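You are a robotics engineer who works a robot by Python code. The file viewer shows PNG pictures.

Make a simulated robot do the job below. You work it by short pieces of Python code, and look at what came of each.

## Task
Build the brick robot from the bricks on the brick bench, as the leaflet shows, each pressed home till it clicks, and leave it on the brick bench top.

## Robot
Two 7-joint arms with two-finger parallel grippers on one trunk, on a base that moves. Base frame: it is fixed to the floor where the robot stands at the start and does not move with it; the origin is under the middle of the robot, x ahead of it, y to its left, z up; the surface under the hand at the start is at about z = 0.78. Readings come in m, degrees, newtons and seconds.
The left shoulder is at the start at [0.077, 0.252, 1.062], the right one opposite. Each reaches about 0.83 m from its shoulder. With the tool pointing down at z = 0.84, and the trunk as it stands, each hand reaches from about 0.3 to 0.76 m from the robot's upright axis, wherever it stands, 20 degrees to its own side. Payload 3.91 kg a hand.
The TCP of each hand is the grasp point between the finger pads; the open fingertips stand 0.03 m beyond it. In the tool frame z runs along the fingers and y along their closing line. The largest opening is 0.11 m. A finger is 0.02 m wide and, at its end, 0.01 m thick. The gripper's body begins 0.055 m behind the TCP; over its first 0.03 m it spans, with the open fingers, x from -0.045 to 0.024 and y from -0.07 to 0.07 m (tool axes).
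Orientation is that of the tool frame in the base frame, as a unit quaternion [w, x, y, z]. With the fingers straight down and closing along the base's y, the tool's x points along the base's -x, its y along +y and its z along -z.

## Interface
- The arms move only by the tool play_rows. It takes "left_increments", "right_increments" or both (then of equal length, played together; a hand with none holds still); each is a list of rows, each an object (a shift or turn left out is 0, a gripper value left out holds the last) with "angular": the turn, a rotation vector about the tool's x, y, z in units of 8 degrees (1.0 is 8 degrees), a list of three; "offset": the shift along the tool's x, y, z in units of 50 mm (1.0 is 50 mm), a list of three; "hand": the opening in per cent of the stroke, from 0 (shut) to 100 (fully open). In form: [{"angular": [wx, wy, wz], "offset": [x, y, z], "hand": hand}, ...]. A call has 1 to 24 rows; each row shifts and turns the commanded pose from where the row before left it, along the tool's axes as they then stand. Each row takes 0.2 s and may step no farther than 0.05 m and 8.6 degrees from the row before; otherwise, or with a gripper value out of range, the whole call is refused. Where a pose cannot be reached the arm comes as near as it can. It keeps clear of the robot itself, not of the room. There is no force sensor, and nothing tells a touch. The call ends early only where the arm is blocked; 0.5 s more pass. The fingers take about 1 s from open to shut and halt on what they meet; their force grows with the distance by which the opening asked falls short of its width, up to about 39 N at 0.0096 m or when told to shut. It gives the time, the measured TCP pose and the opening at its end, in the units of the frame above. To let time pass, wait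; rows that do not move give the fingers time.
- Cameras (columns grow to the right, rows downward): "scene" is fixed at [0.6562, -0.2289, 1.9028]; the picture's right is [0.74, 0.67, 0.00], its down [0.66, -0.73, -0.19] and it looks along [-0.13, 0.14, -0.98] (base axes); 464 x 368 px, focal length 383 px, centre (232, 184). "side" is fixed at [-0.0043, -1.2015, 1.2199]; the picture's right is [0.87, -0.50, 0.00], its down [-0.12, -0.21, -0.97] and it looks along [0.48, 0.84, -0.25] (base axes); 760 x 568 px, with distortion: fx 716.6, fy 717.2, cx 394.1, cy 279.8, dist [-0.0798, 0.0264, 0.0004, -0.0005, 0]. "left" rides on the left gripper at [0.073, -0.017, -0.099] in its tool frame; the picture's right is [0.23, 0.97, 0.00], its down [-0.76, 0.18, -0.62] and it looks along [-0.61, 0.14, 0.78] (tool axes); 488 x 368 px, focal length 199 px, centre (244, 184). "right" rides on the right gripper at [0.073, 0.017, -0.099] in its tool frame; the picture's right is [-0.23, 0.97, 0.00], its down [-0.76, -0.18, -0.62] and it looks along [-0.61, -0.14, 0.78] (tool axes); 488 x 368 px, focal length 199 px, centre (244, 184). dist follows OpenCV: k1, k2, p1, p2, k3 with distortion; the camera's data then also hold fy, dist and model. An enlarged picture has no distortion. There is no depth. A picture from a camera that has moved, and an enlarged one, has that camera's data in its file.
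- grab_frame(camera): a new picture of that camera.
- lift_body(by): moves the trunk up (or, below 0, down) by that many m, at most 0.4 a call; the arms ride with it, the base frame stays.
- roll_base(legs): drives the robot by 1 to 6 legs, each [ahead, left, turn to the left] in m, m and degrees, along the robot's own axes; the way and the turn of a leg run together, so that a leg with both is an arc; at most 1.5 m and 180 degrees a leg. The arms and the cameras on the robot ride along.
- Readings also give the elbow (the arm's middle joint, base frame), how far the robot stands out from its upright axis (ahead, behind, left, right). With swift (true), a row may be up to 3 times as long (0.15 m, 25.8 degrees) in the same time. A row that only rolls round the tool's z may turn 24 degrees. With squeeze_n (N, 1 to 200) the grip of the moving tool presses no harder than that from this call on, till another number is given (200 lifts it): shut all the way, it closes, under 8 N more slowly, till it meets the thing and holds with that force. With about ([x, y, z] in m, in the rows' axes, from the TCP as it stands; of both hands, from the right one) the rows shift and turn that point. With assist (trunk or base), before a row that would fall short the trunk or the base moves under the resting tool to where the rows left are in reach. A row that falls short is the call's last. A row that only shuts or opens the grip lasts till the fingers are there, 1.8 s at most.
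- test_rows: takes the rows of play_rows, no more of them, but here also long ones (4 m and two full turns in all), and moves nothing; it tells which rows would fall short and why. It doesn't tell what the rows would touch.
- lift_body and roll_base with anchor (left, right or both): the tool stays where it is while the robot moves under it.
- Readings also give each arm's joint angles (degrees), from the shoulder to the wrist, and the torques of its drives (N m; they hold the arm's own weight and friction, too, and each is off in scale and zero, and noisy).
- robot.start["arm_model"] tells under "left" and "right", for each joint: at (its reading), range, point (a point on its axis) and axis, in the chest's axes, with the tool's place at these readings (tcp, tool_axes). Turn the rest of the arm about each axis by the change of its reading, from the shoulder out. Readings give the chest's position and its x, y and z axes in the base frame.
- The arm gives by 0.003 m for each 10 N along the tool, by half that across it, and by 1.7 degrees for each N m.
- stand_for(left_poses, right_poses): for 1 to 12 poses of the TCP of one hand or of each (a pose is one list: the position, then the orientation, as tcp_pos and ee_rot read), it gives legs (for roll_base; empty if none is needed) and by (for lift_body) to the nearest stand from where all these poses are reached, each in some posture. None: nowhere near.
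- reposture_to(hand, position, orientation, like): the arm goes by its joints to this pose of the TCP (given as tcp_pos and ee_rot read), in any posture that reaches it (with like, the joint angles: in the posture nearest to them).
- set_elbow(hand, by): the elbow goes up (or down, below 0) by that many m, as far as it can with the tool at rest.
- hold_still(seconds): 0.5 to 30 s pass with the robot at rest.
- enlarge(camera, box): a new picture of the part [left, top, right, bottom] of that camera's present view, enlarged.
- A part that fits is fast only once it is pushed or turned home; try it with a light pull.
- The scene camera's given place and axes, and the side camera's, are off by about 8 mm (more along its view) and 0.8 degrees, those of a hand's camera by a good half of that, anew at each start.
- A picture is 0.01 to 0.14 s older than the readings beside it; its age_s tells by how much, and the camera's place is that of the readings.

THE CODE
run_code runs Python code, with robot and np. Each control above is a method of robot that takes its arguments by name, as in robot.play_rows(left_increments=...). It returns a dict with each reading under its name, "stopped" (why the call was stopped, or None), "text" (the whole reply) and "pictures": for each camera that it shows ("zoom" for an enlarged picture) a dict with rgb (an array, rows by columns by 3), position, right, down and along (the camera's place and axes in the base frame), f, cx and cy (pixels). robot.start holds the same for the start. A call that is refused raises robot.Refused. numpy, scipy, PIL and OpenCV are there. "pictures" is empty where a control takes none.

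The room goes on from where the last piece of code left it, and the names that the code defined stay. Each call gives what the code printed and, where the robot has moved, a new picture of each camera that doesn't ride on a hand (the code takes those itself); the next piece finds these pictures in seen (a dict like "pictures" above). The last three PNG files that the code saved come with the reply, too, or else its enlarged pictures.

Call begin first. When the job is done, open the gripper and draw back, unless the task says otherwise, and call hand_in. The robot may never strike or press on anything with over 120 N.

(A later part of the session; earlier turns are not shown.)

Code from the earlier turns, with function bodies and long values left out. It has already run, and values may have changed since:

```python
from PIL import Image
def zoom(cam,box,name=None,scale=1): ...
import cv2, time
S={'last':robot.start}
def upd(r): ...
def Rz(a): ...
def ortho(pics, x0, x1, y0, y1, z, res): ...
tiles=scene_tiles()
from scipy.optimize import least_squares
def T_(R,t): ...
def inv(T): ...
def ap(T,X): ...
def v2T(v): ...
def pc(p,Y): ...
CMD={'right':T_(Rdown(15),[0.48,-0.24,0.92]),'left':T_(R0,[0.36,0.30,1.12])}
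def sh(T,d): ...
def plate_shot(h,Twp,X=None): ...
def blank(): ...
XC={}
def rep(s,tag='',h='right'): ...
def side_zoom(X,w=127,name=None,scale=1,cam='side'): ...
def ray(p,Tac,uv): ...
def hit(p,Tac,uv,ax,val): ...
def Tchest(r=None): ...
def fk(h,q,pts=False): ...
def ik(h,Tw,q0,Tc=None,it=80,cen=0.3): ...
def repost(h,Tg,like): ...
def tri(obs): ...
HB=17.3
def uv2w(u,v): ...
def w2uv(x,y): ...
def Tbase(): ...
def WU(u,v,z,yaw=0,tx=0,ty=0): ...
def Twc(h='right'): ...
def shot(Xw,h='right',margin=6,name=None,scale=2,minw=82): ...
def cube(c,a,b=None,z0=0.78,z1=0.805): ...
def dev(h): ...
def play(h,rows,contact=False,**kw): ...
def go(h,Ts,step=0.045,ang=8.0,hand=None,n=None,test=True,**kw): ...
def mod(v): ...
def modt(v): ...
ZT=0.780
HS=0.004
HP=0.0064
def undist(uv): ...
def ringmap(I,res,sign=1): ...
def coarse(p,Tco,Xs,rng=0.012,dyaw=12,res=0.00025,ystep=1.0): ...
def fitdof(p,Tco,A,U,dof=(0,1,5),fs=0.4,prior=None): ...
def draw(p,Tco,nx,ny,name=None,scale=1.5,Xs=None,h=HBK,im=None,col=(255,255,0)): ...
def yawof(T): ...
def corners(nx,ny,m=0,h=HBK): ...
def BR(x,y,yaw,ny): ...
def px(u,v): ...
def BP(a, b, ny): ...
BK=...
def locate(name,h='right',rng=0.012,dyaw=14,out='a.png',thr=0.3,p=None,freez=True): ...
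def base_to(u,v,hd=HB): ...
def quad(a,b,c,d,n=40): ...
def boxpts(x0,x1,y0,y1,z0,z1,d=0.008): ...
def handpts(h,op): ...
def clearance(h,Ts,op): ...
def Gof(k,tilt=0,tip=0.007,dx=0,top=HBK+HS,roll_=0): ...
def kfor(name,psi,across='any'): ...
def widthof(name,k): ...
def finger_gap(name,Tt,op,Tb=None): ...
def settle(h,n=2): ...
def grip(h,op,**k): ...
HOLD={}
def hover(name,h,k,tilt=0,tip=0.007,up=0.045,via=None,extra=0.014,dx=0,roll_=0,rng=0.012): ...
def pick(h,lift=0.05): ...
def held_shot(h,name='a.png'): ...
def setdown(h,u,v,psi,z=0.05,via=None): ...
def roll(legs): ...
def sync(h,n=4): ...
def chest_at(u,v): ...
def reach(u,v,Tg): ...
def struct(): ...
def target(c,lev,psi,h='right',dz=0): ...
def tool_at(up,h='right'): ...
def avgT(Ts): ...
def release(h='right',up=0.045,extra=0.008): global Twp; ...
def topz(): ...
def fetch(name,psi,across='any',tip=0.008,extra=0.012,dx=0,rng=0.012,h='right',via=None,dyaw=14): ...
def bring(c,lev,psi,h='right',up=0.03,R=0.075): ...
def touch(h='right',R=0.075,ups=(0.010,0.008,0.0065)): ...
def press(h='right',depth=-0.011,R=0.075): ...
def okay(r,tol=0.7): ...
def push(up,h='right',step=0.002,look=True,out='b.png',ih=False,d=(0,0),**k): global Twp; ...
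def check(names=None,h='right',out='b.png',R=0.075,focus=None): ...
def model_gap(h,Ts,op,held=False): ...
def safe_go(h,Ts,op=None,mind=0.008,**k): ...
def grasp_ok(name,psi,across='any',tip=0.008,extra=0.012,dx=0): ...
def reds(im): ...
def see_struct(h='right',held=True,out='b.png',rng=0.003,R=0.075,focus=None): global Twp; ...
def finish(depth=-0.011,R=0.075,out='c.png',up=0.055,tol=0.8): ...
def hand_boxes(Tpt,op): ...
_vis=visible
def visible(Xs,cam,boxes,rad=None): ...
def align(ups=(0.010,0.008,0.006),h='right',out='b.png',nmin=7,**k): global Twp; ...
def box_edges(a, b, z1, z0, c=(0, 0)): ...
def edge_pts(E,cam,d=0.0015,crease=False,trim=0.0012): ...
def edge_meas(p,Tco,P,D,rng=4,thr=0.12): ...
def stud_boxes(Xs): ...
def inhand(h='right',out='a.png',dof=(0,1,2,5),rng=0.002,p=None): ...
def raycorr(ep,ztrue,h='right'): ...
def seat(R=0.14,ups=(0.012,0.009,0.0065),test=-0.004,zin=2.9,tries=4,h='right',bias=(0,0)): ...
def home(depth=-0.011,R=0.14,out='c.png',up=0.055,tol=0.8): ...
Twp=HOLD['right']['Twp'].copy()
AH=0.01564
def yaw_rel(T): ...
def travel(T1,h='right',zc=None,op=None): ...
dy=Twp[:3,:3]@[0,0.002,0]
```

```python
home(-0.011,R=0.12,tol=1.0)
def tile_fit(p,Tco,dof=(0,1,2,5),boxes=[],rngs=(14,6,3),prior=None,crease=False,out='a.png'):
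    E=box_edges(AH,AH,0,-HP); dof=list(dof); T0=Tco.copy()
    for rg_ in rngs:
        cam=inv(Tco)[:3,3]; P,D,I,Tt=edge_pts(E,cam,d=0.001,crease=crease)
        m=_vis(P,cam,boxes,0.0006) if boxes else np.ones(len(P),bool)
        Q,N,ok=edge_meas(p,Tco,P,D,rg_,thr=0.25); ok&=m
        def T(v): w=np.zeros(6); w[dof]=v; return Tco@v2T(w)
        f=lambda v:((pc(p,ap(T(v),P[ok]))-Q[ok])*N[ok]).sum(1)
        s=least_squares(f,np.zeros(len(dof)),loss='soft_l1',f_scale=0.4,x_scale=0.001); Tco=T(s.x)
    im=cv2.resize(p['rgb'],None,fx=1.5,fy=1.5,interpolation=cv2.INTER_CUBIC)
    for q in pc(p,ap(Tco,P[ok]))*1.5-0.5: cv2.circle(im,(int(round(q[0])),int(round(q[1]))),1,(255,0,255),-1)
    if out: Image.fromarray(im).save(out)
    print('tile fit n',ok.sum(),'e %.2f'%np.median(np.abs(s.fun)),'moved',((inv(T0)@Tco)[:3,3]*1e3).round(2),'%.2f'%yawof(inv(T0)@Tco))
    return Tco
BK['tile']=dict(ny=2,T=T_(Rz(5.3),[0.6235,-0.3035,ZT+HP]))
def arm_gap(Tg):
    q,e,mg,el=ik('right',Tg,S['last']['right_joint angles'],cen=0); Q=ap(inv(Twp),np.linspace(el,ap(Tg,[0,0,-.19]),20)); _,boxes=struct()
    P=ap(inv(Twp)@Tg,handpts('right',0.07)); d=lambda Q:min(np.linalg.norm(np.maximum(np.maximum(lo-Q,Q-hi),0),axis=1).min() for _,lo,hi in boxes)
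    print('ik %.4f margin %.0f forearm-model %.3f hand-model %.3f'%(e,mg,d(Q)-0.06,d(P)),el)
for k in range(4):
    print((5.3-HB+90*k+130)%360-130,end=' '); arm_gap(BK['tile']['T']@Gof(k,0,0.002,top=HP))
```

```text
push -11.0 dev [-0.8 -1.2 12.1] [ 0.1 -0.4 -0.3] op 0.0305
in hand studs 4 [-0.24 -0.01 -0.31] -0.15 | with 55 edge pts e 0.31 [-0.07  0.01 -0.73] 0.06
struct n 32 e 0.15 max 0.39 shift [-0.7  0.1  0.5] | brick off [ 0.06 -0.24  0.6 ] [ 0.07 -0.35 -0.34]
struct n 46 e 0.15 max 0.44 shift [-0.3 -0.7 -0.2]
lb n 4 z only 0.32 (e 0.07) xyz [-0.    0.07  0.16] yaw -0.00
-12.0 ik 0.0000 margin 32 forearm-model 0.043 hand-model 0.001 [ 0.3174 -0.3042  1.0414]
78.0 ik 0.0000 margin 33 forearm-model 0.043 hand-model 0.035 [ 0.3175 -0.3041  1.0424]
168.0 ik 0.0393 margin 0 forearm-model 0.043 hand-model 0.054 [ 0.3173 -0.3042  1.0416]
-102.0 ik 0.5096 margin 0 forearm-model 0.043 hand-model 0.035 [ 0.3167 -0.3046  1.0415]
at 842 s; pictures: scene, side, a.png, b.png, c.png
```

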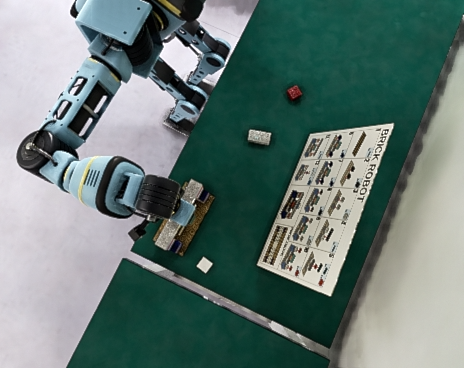

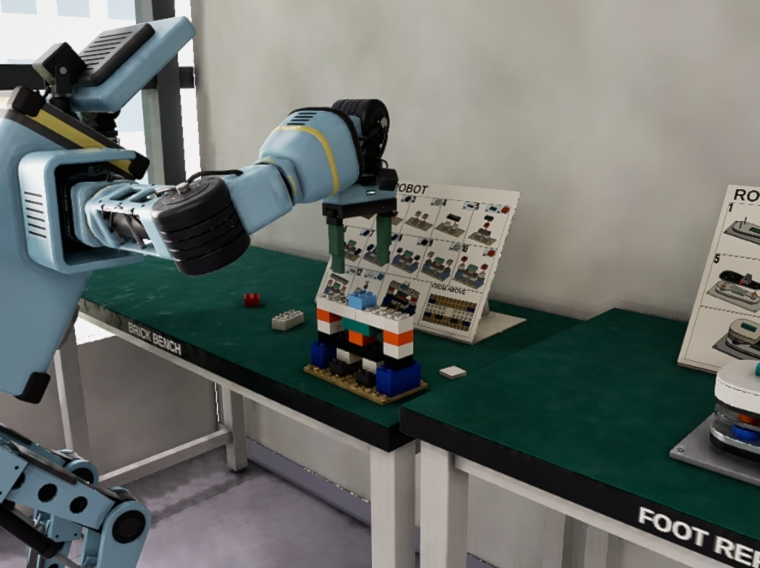

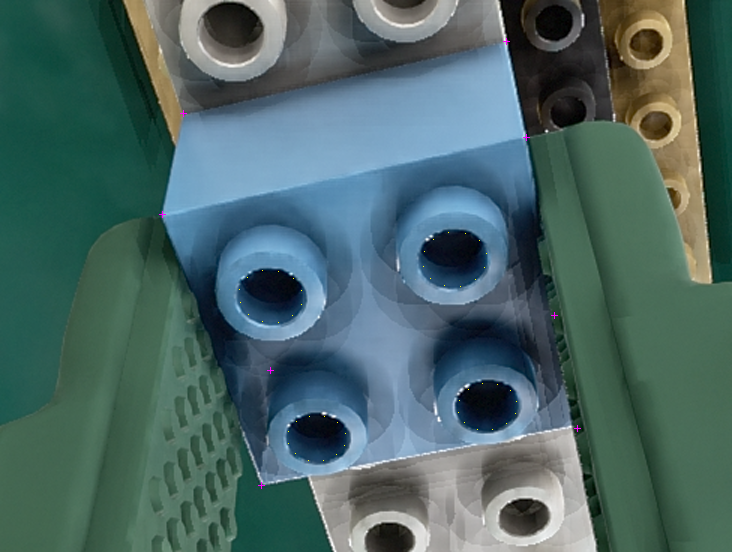

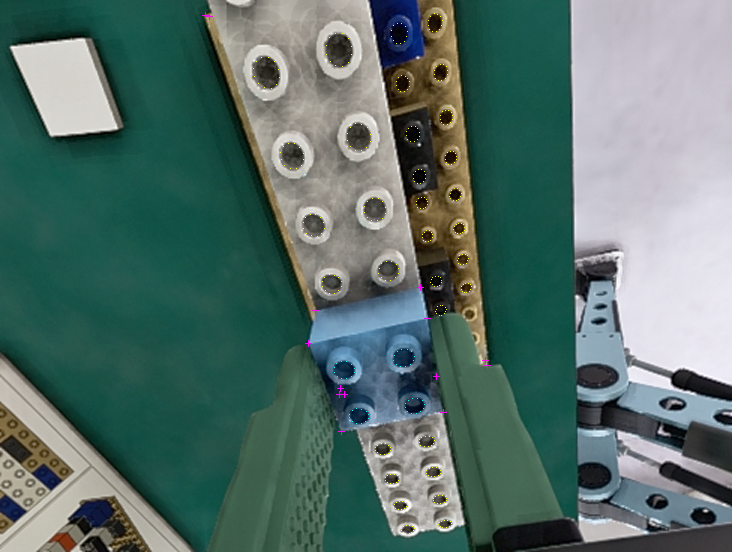

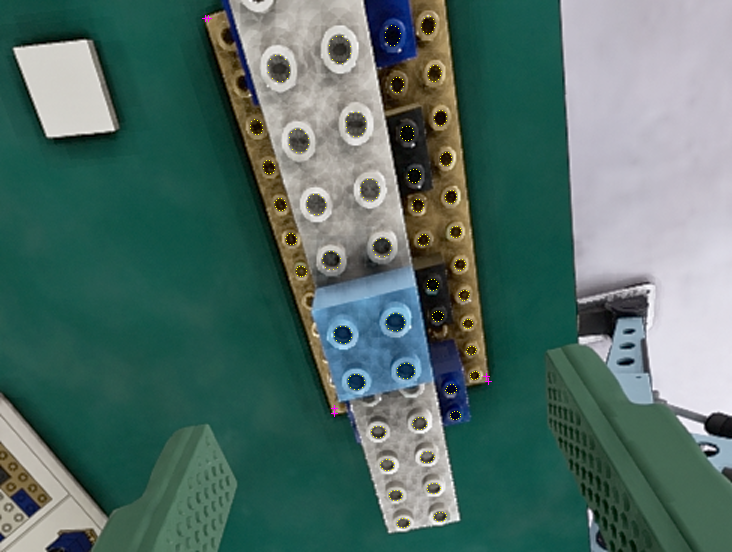

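```python
safe_go('right',[sh(CMD['right'],[0,0,0.02]),WU(0.47,-0.22,1.02,60)])
base_to(-0.02,-0.08)
repost('right',WU(0.44,-0.49,1.0,70),S['last']['right_joint angles'])
k=1; G=Gof(k,0,0.002,top=HP); Tg=BK['tile']['T']@G; arm_gap(Tg)
safe_go('right',[sh(Tg,[0,0,0.17]),sh(Tg,[0,0,0.03])],op=0.065); settle('right')
tc=np.array([[i*.024,j*.024,z] for i in(-1,1) for j in(-1,1) for z in(0,-HP)])
p=shot(ap(BK['tile']['T'],tc),'right',3)
Tco=tile_fit(p,inv(p['T'])@BK['tile']['T'],dof=(0,1,5),rngs=(30,14,5),out=None); Tco=tile_fit(p,Tco,rngs=(4,3))
Tv=p['T']@Tco; print(Tv[:3,3]*1e3,yawof(Tv),dev('right'))
```

```text
base None [0.0043, -0.0845, 17.3] [-0.021 -0.082]
sync right [ 0.6 -0.3 -2. ] [-0.02 -0.16  0.02]
None [113.9, 70.1, -59.5, 106.8, 94.5, -113.0, -33.1] [0.3751, -0.55, 1.0653]
 t 850.4 [ 566.  -336.7  999. ] [ 0.13  0.13 87.32] 0.0809
ik 0.0000 margin 25 forearm-model 0.048 hand-model 0.035 [ 0.4004 -0.5166  1.0073]
tile fit n 120 e 0.56 moved [-0.75  1.86  0.  ] -0.14
tile fit n 120 e 0.38 moved [-0.05 -0.34  0.75] 0.02
[ 622.5708 -302.059   787.1471] 5.182818689827857 (array([-1.1, -0.1,  0.2]), array([0.1618, 0.0075, 0.1295]))
at 853 s; pictures: scene, side, a.png
```

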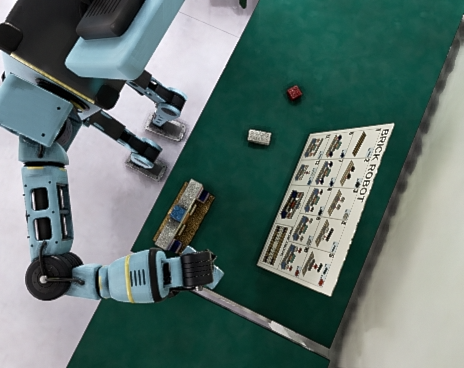

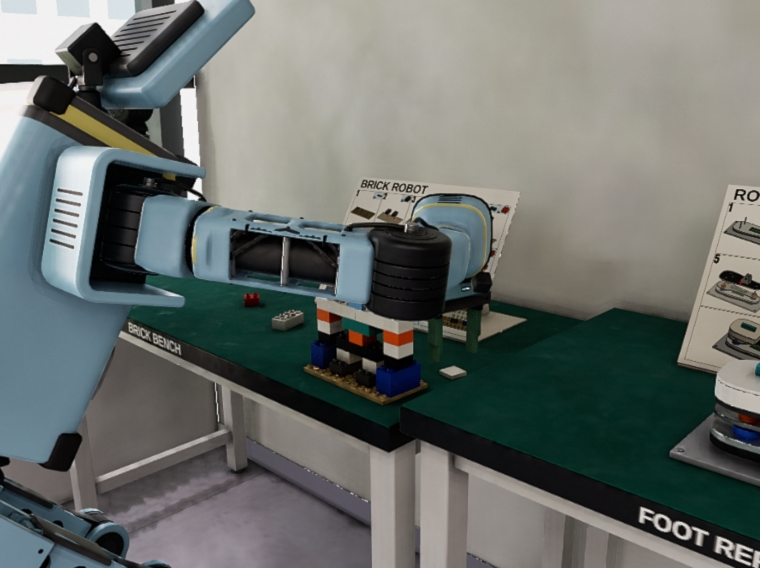

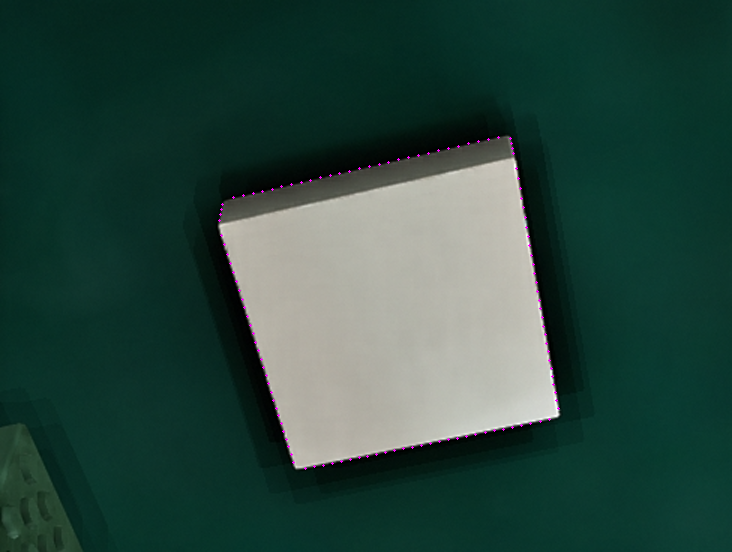

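```python
Tt_=Tv.copy(); Tt_[2,3]=0.7865; G=Gof(1,0,0.0018,top=HP); Tg=Tt_@G
HOLD['right']=dict(name='tile',G=G,op=0.043,k=1,hh=HP); H=HOLD['right']
go('right',sh(Tg,[0,0,0.012]),hand=0.043/0.11*100,step=0.01); settle('right'); go('right',Tg,step=0.004); settle('right'); print(dev('right'))
ps=side_zoom(Tt_[:3,3]+[-0.008,0.004,0.01],127,'b.png',1.0)
grip('right',0); settle('right'); print(S['last']['right_opening'],dev('right'))
go('right',sh(CMD['right'],[0,0,0.04]),step=0.015); settle('right'); print(S['last']['right_opening'])
def tile_inhand(out='a.png',rngs=(16,7,3)):
    H=HOLD['right']; Gm=H.get('Gm',H['G']); p=shot(ap(CMD['right']@inv(Gm),tc*[0.8,0.8,1]),'right',2); Tco=inv(XC['right'])@inv(Gm)
    Tco=tile_fit(p,Tco,boxes=hand_boxes(Gm,S['last']['right_opening']-0.001),rngs=rngs,out=out,crease=True)
    H['Gm']=inv(XC['right']@Tco); H['p']=p; print('tile in hand',((inv(H['Gm'])[:3,3]-inv(H['G'])[:3,3])*1e3).round(2))
tile_inhand()
```

```text
(array([-1.0708, -0.341 ,  0.6   ]), array([0.1618, 0.0073, 0.2467]))
0.0306 (array([-0.9708, -0.441 ,  0.7   ]), array([0.1618, 0.0073, 0.2467]))
0.0306
tile fit n 101 e 0.37 moved [0.08 0.23 0.62] -0.53
tile in hand [-0.23 -0.08 -0.62]
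at 858 s; pictures: scene, side, b.png, a.png
```

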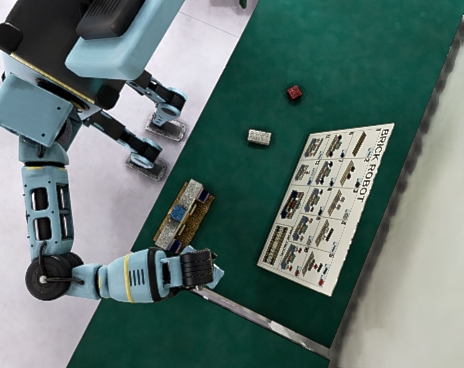

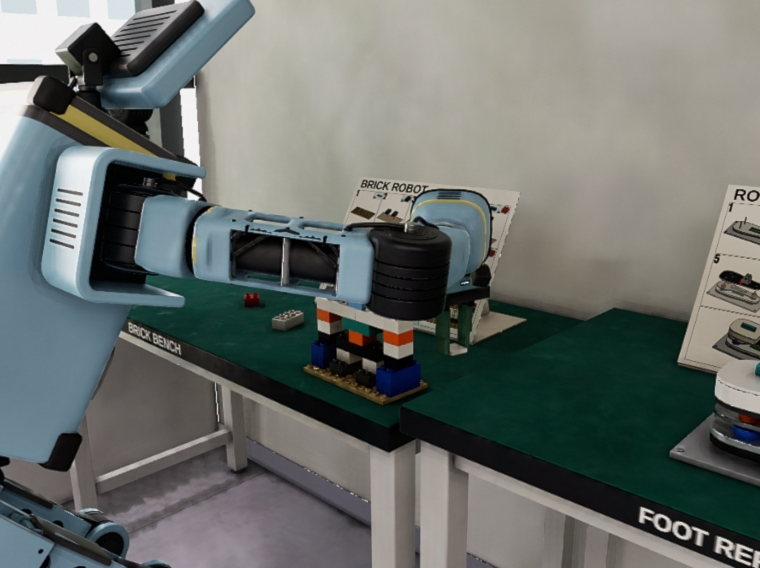

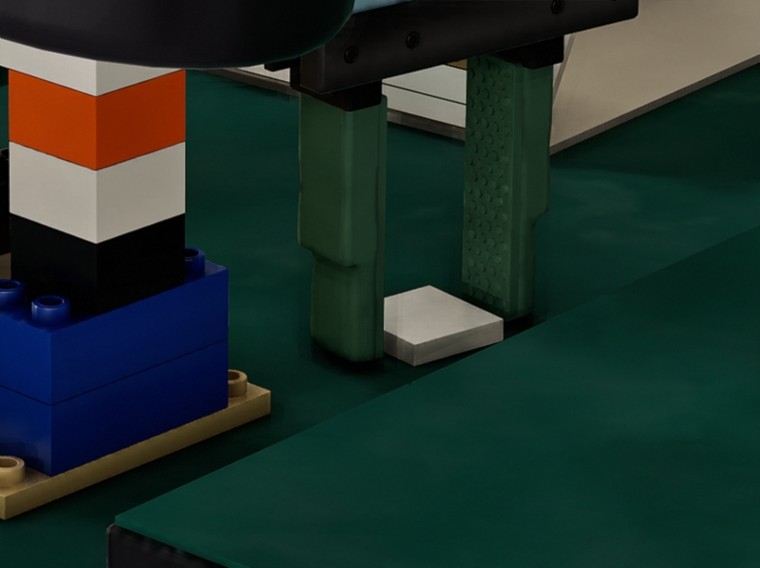

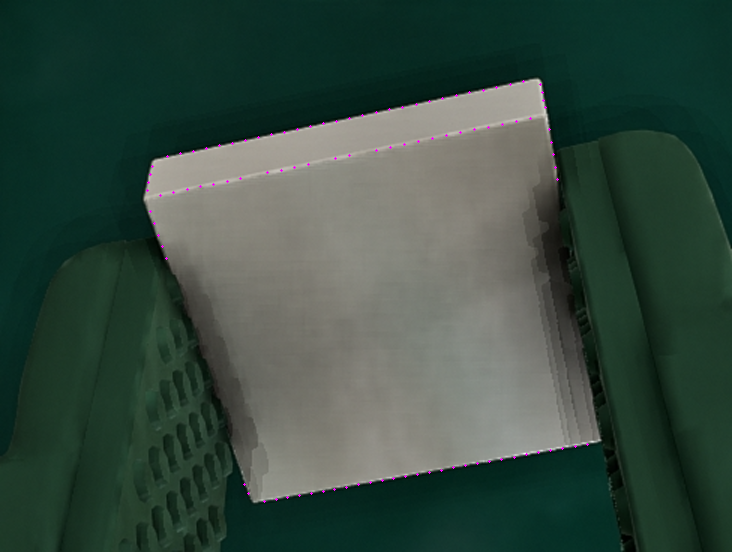

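```python
target((0,0),7,90,dz=HP-HS); T1=tool_at(0.03)
safe_go('right',travel(T1)+[T1]); settle('right'); see_struct(rng=0.006,R=0.12); tile_inhand(rngs=(5,3))
seat(R=0.12)
ps=side_zoom(ap(Twp,[0,0.0,0.125])+[-0.008,0.004,0],127,'c.png',1.2)
```

```text
target footprint x,y studs 2 2
struct n 37 e 0.21 max 0.61 shift [-0.6  2.7  0. ] | brick off [ 0.77 -2.32 29.96] [-0.12  0.04  0.21]
tile fit n 88 e 0.27 moved [-0.05 -0.11  0.17] 0.07
tile in hand [-0.12 -0.04 -0.8 ]
struct n 31 e 0.19 max 0.59 shift [0.7 0.1 0. ] | brick off [-0.64  0.16 11.96] [-0.11  0.04  0.32]
struct n 31 e 0.15 max 0.40 shift [0.7 0.1 0.1] | brick off [-0.63  0.14  8.93] [-0.11  0.04 -0.18]
struct n 31 e 0.20 max 0.60 shift [-0.2 -0.3 -0.5] | brick off [0.24 0.63 7.01] [-0.12  0.03 -0.17]
push 2.0 dev [ 0.7 -0.7  4.3] [ 0.  -0.1 -0.2] op 0.0306
struct n 31 e 0.16 max 0.55 shift [-0.6 -0.9  1.7] | brick off [0.44 0.55 4.6 ] [ 0.13 -0.04 -0.24]
  corrected [0.53 1.02 3.8 ]
push 7.0 dev [ 0.7 -0.6 -0.9] [-0.1  0.1 -0.2] op 0.0306
push 2.0 dev [ 0.3 -0.5  1.1] [ 0.1 -0.2 -0.3] op 0.0306
struct n 33 e 0.17 max 0.45 shift [-0.4 -1.4 -0.5] | brick off [ 0.04 -0.1   3.63] [ 0.34  0.02 -0.34]
  corrected [ 0.02 -0.21  3.8 ]
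push -4.0 dev [-0.4 -0.4  3.7] [ 0.1 -0.2 -0.3] op 0.0306
struct n 32 e 0.16 max 0.57 shift [-0.5 -1.4 -0.7] | brick off [ 0.08 -0.11  0.46] [ 0.37 -0.03 -0.35]
at 870 s; pictures: scene, side, a.png, b.png, c.png
```

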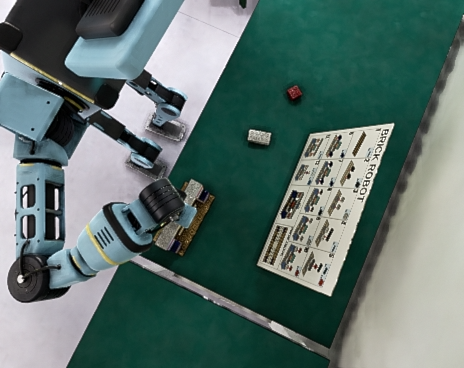

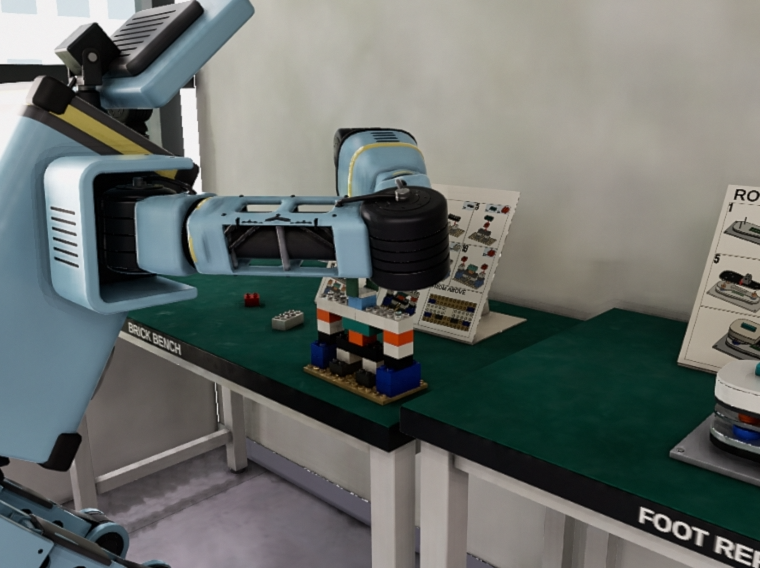

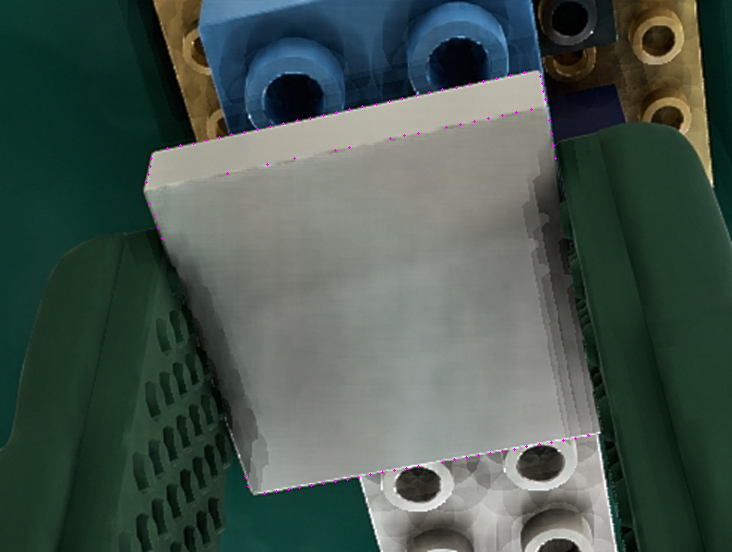

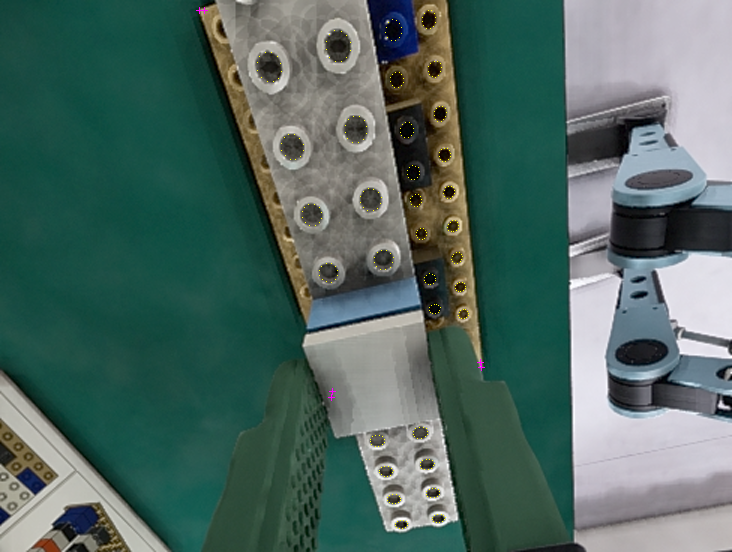

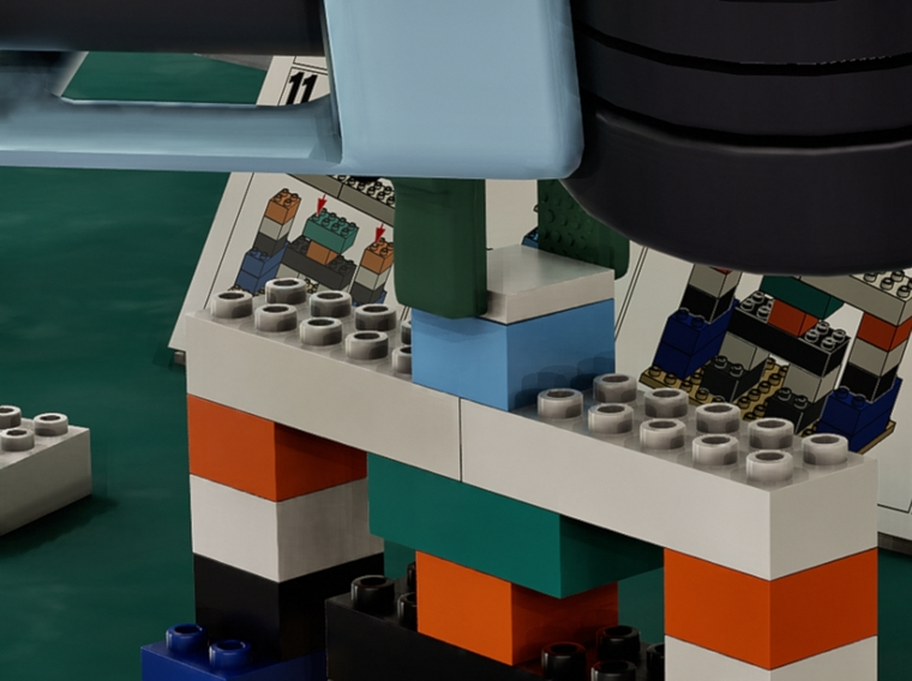

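```python
push(-0.008,R=0.12,out=None); push(-0.011,R=0.12,out=None)
push(0.0,look=False,step=0.004)
box=[300,330,427,425]
p1=zoom('side',box)
H=HOLD['right']; go('right',sh(H['Tseat'],[0,0,0.004]),step=0.001,contact=True,test=False); settle('right'); print(dev('right'))
Twp=sh(H['Twp'],[0,0,0.003]); see_struct(R=0.12,rng=0.004,out='b.png')
p2=zoom('side',box)
Image.fromarray(np.hstack([p1['rgb'],p2['rgb']])).save('a.png')
go('right',sh(H['Tseat'],[0,0,-0.001]),step=0.001,contact=True,test=False); settle('right')
```

```text
push -8.0 dev [-0.5 -0.4  7.5] [ 0.3 -0.3 -0.2] op 0.0306
struct n 32 e 0.18 max 0.67 shift [-1.3 -1.5 -0.8] | brick off [ 0.08 -0.11  0.35] [ 0.4  -0.38 -0.37]
push -11.0 dev [-0.6 -0.5 10.3] [ 0.2 -0.4 -0.3] op 0.0306
struct n 32 e 0.19 max 0.63 shift [-1.4 -1.5 -0.8] | brick off [ 0.05 -0.1   0.15] [ 0.42 -0.44 -0.4 ]
push 0.0 dev [-0.2 -0.3 -0.5] [ 0.1  0.  -0. ] op 0.0306
(array([-1.112 , -0.8855,  0.1205]), array([ 0.0944,  0.1616, -0.0983]))
struct n 33 e 0.18 max 0.67 shift [-0.6 -1.2  0.7] | brick off [ 0.14 -0.06  0.3 ] [ 0.26 -0.05 -0.33]
at 876 s; pictures: scene, side, b.png, a.png
```

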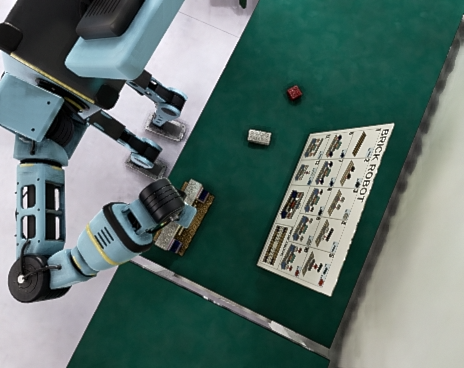

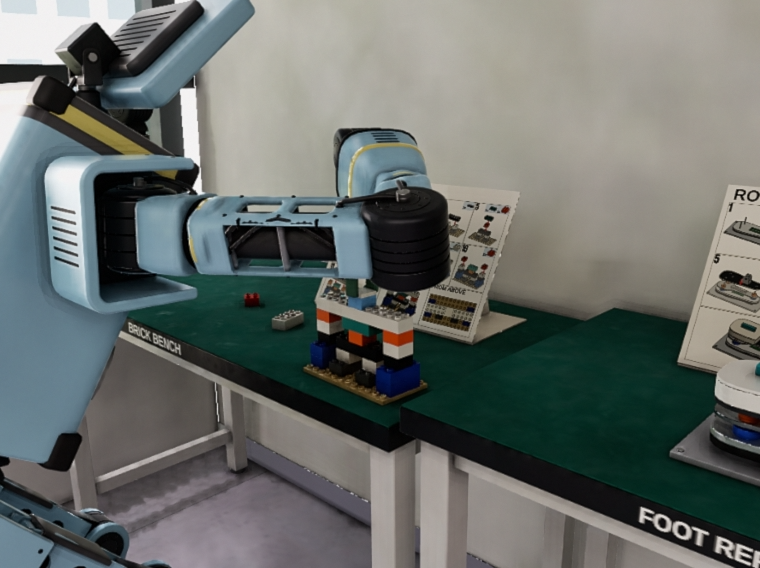

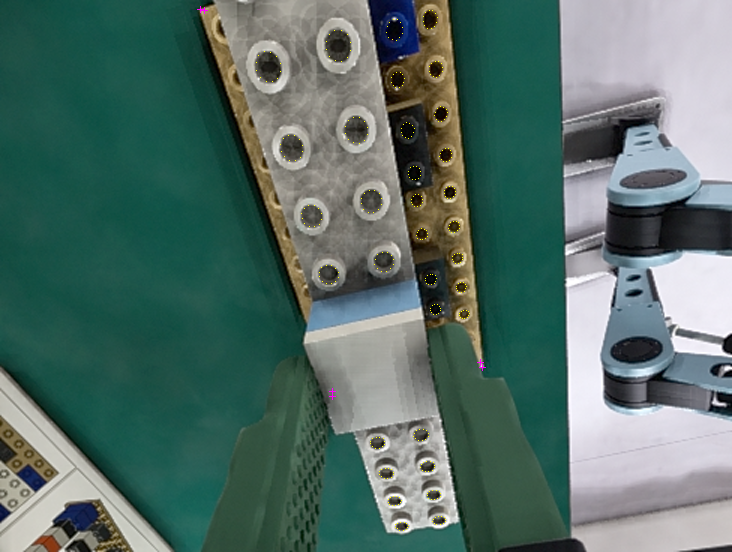

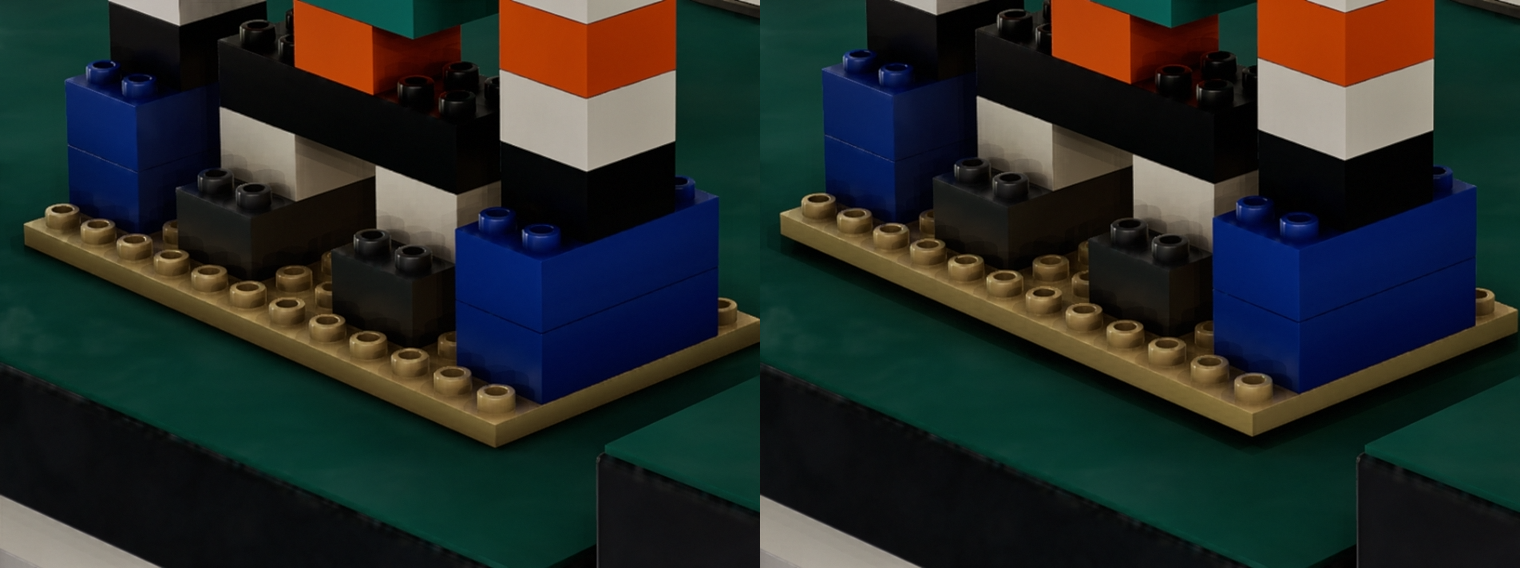

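```python
grip('right',0.05); go('right',sh(CMD['right'],[0,0,0.02]),step=0.01,test=False); go('right',sh(CMD['right'],[0,0,0.03]),step=0.02)
Twp=H['Twp'].copy(); grip('right',0.11)
safe_go('right',WU(0.55,-0.20,1.02,60))
settle('right'); print(S['last']['right_elbow'])
pa=side_zoom(ap(Twp,[0,0.0,0.10])+[-0.008,0.004,0],127); pb=side_zoom(ap(Twp,[0,0.0,0.035])+[-0.008,0.004,0],127)
Image.fromarray(pa['rgb']).resize((1140,852),Image.LANCZOS).save('a.png'); Image.fromarray(pb['rgb']).resize((1140,852),Image.LANCZOS).save('b.png')
```

```text
[0.4843, -0.3102, 1.1351]
at 882 s; pictures: scene, side, a.png, b.png
```

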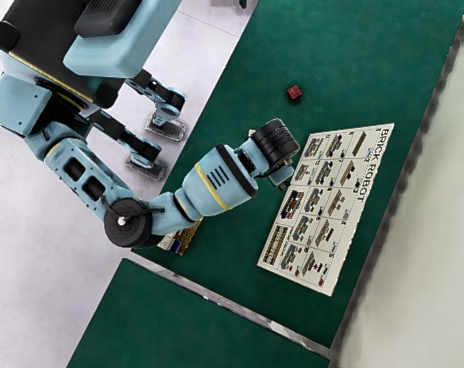

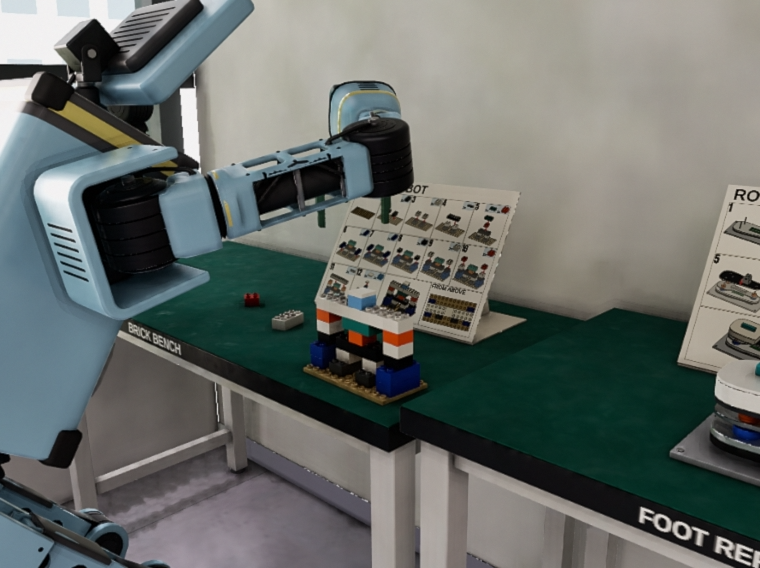

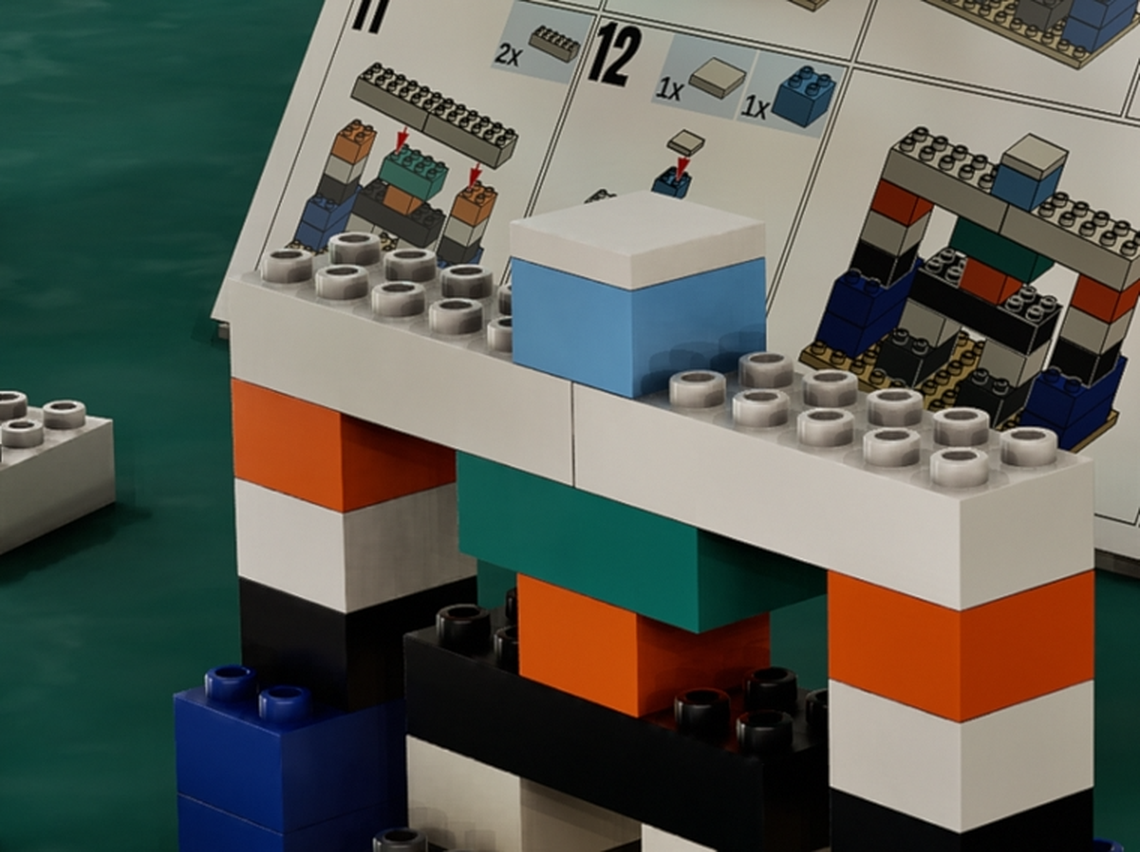

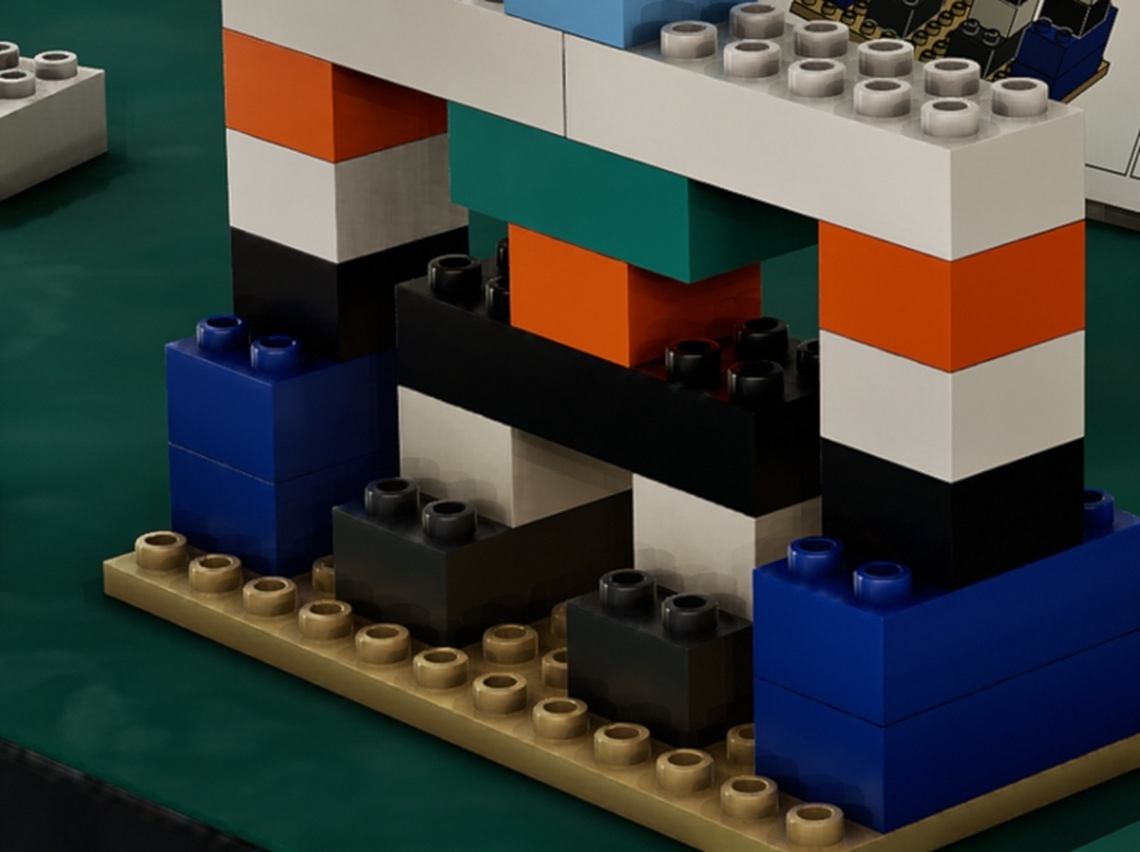

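```python
safe_go('right',[WU(0.48,-0.40,1.05,30),WU(0.36,-0.58,1.04,0)])
base_to(-0.14,-0.08)
upd(robot.hold_still(seconds=2.0))
t2=[zoom('scene',b) for b in ([140,60,300,187],[140,160,300,287],[250,60,410,187],[250,180,410,307],[140,175,230,260])]
o2=ortho(t2,0.3,1.0,-0.42,0.45,0.80,0.0007); o1_=ortho(tiles,0.3,1.0,-0.42,0.45,0.80,0.0007)
Image.fromarray(np.hstack([o1_,o2])).resize((1490,600),Image.LANCZOS).save('a.png')
Image.fromarray(ortho(t2[-1:],0.41,0.58,-0.37,-0.12,0.90,0.0003)).save('b.png')
print(S['last']['right_opening'],S['last']['left_opening'])
```

```text
base None [-0.103, -0.1125, 17.3] [-0.1318 -0.0768]
sync right [ 0.4  1.2 -0.4] [0.06 0.15 0.  ]
0.1102 0.0597
at 891 s; pictures: scene, side, a.png, b.png
```

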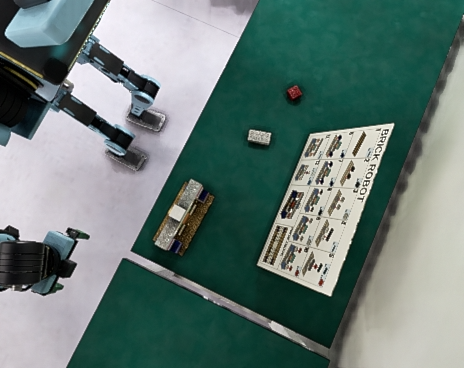

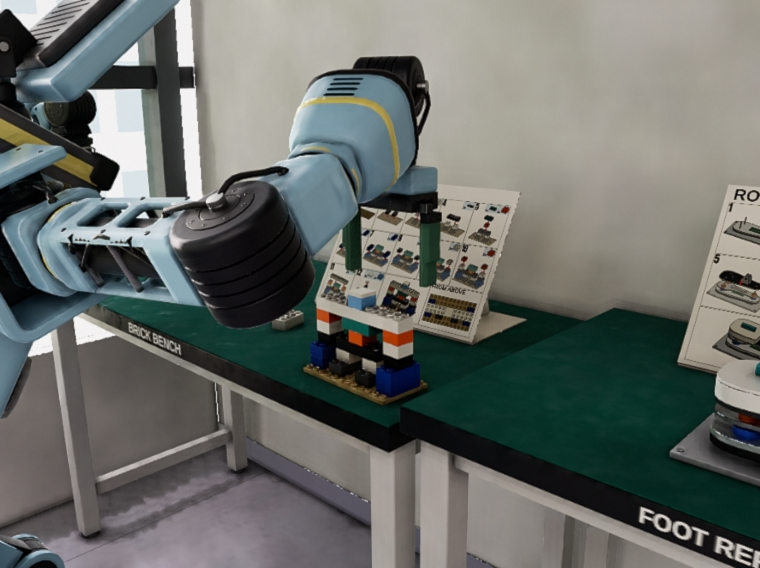

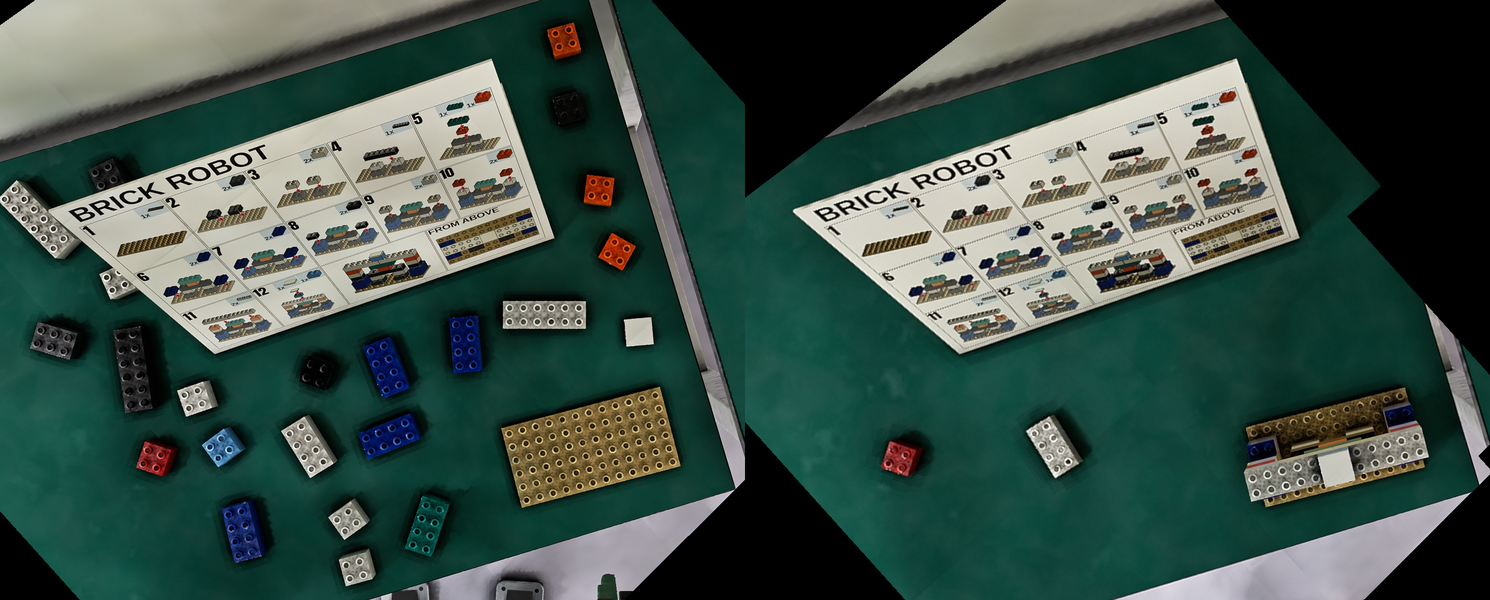

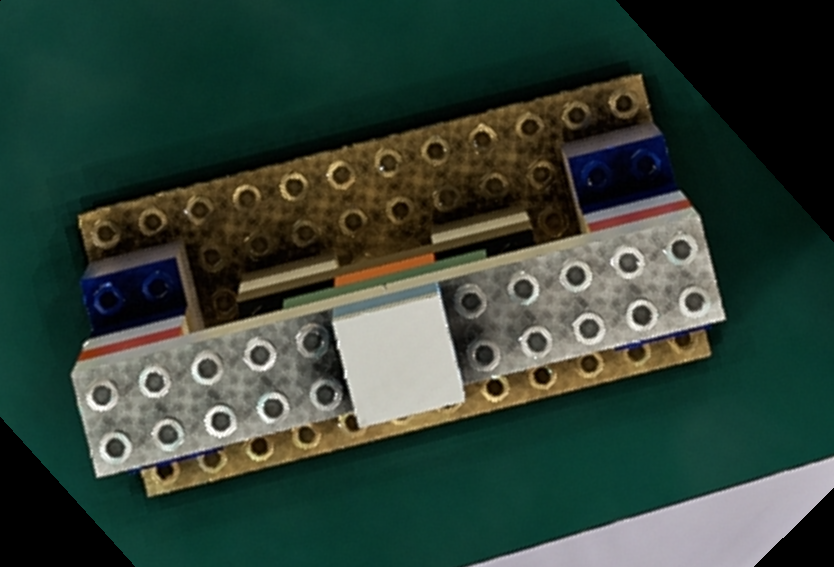

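```python
r=upd(robot.play_rows(left_increments=[{'hand':100}])); print(r['left_opening'],r['right_opening'],r['left_tcp_pos'],r['right_tcp_pos'],r['stopped']); blank()
```

```text
0.1101 0.1102 [0.1454, 0.2667, 1.0203] [0.4032, -0.4803, 1.0403] None
at 892 s; pictures: scene, side, z.png
```

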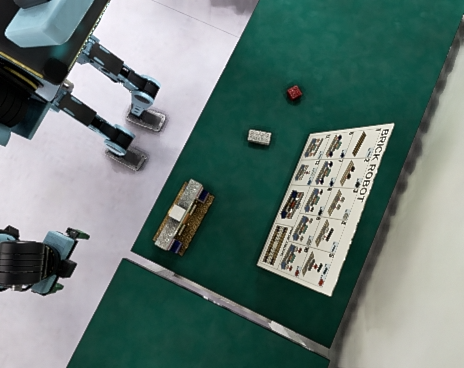

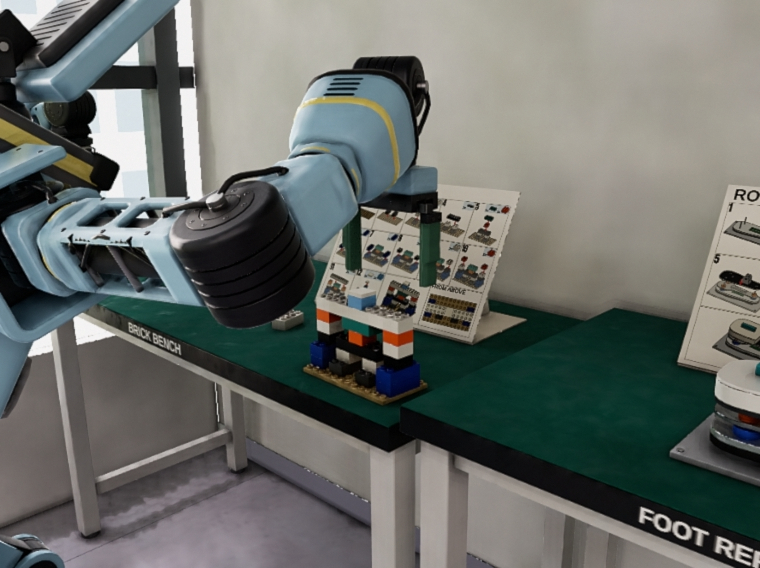

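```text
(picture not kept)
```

Request:
hand_in()

```text
Handed in.
```

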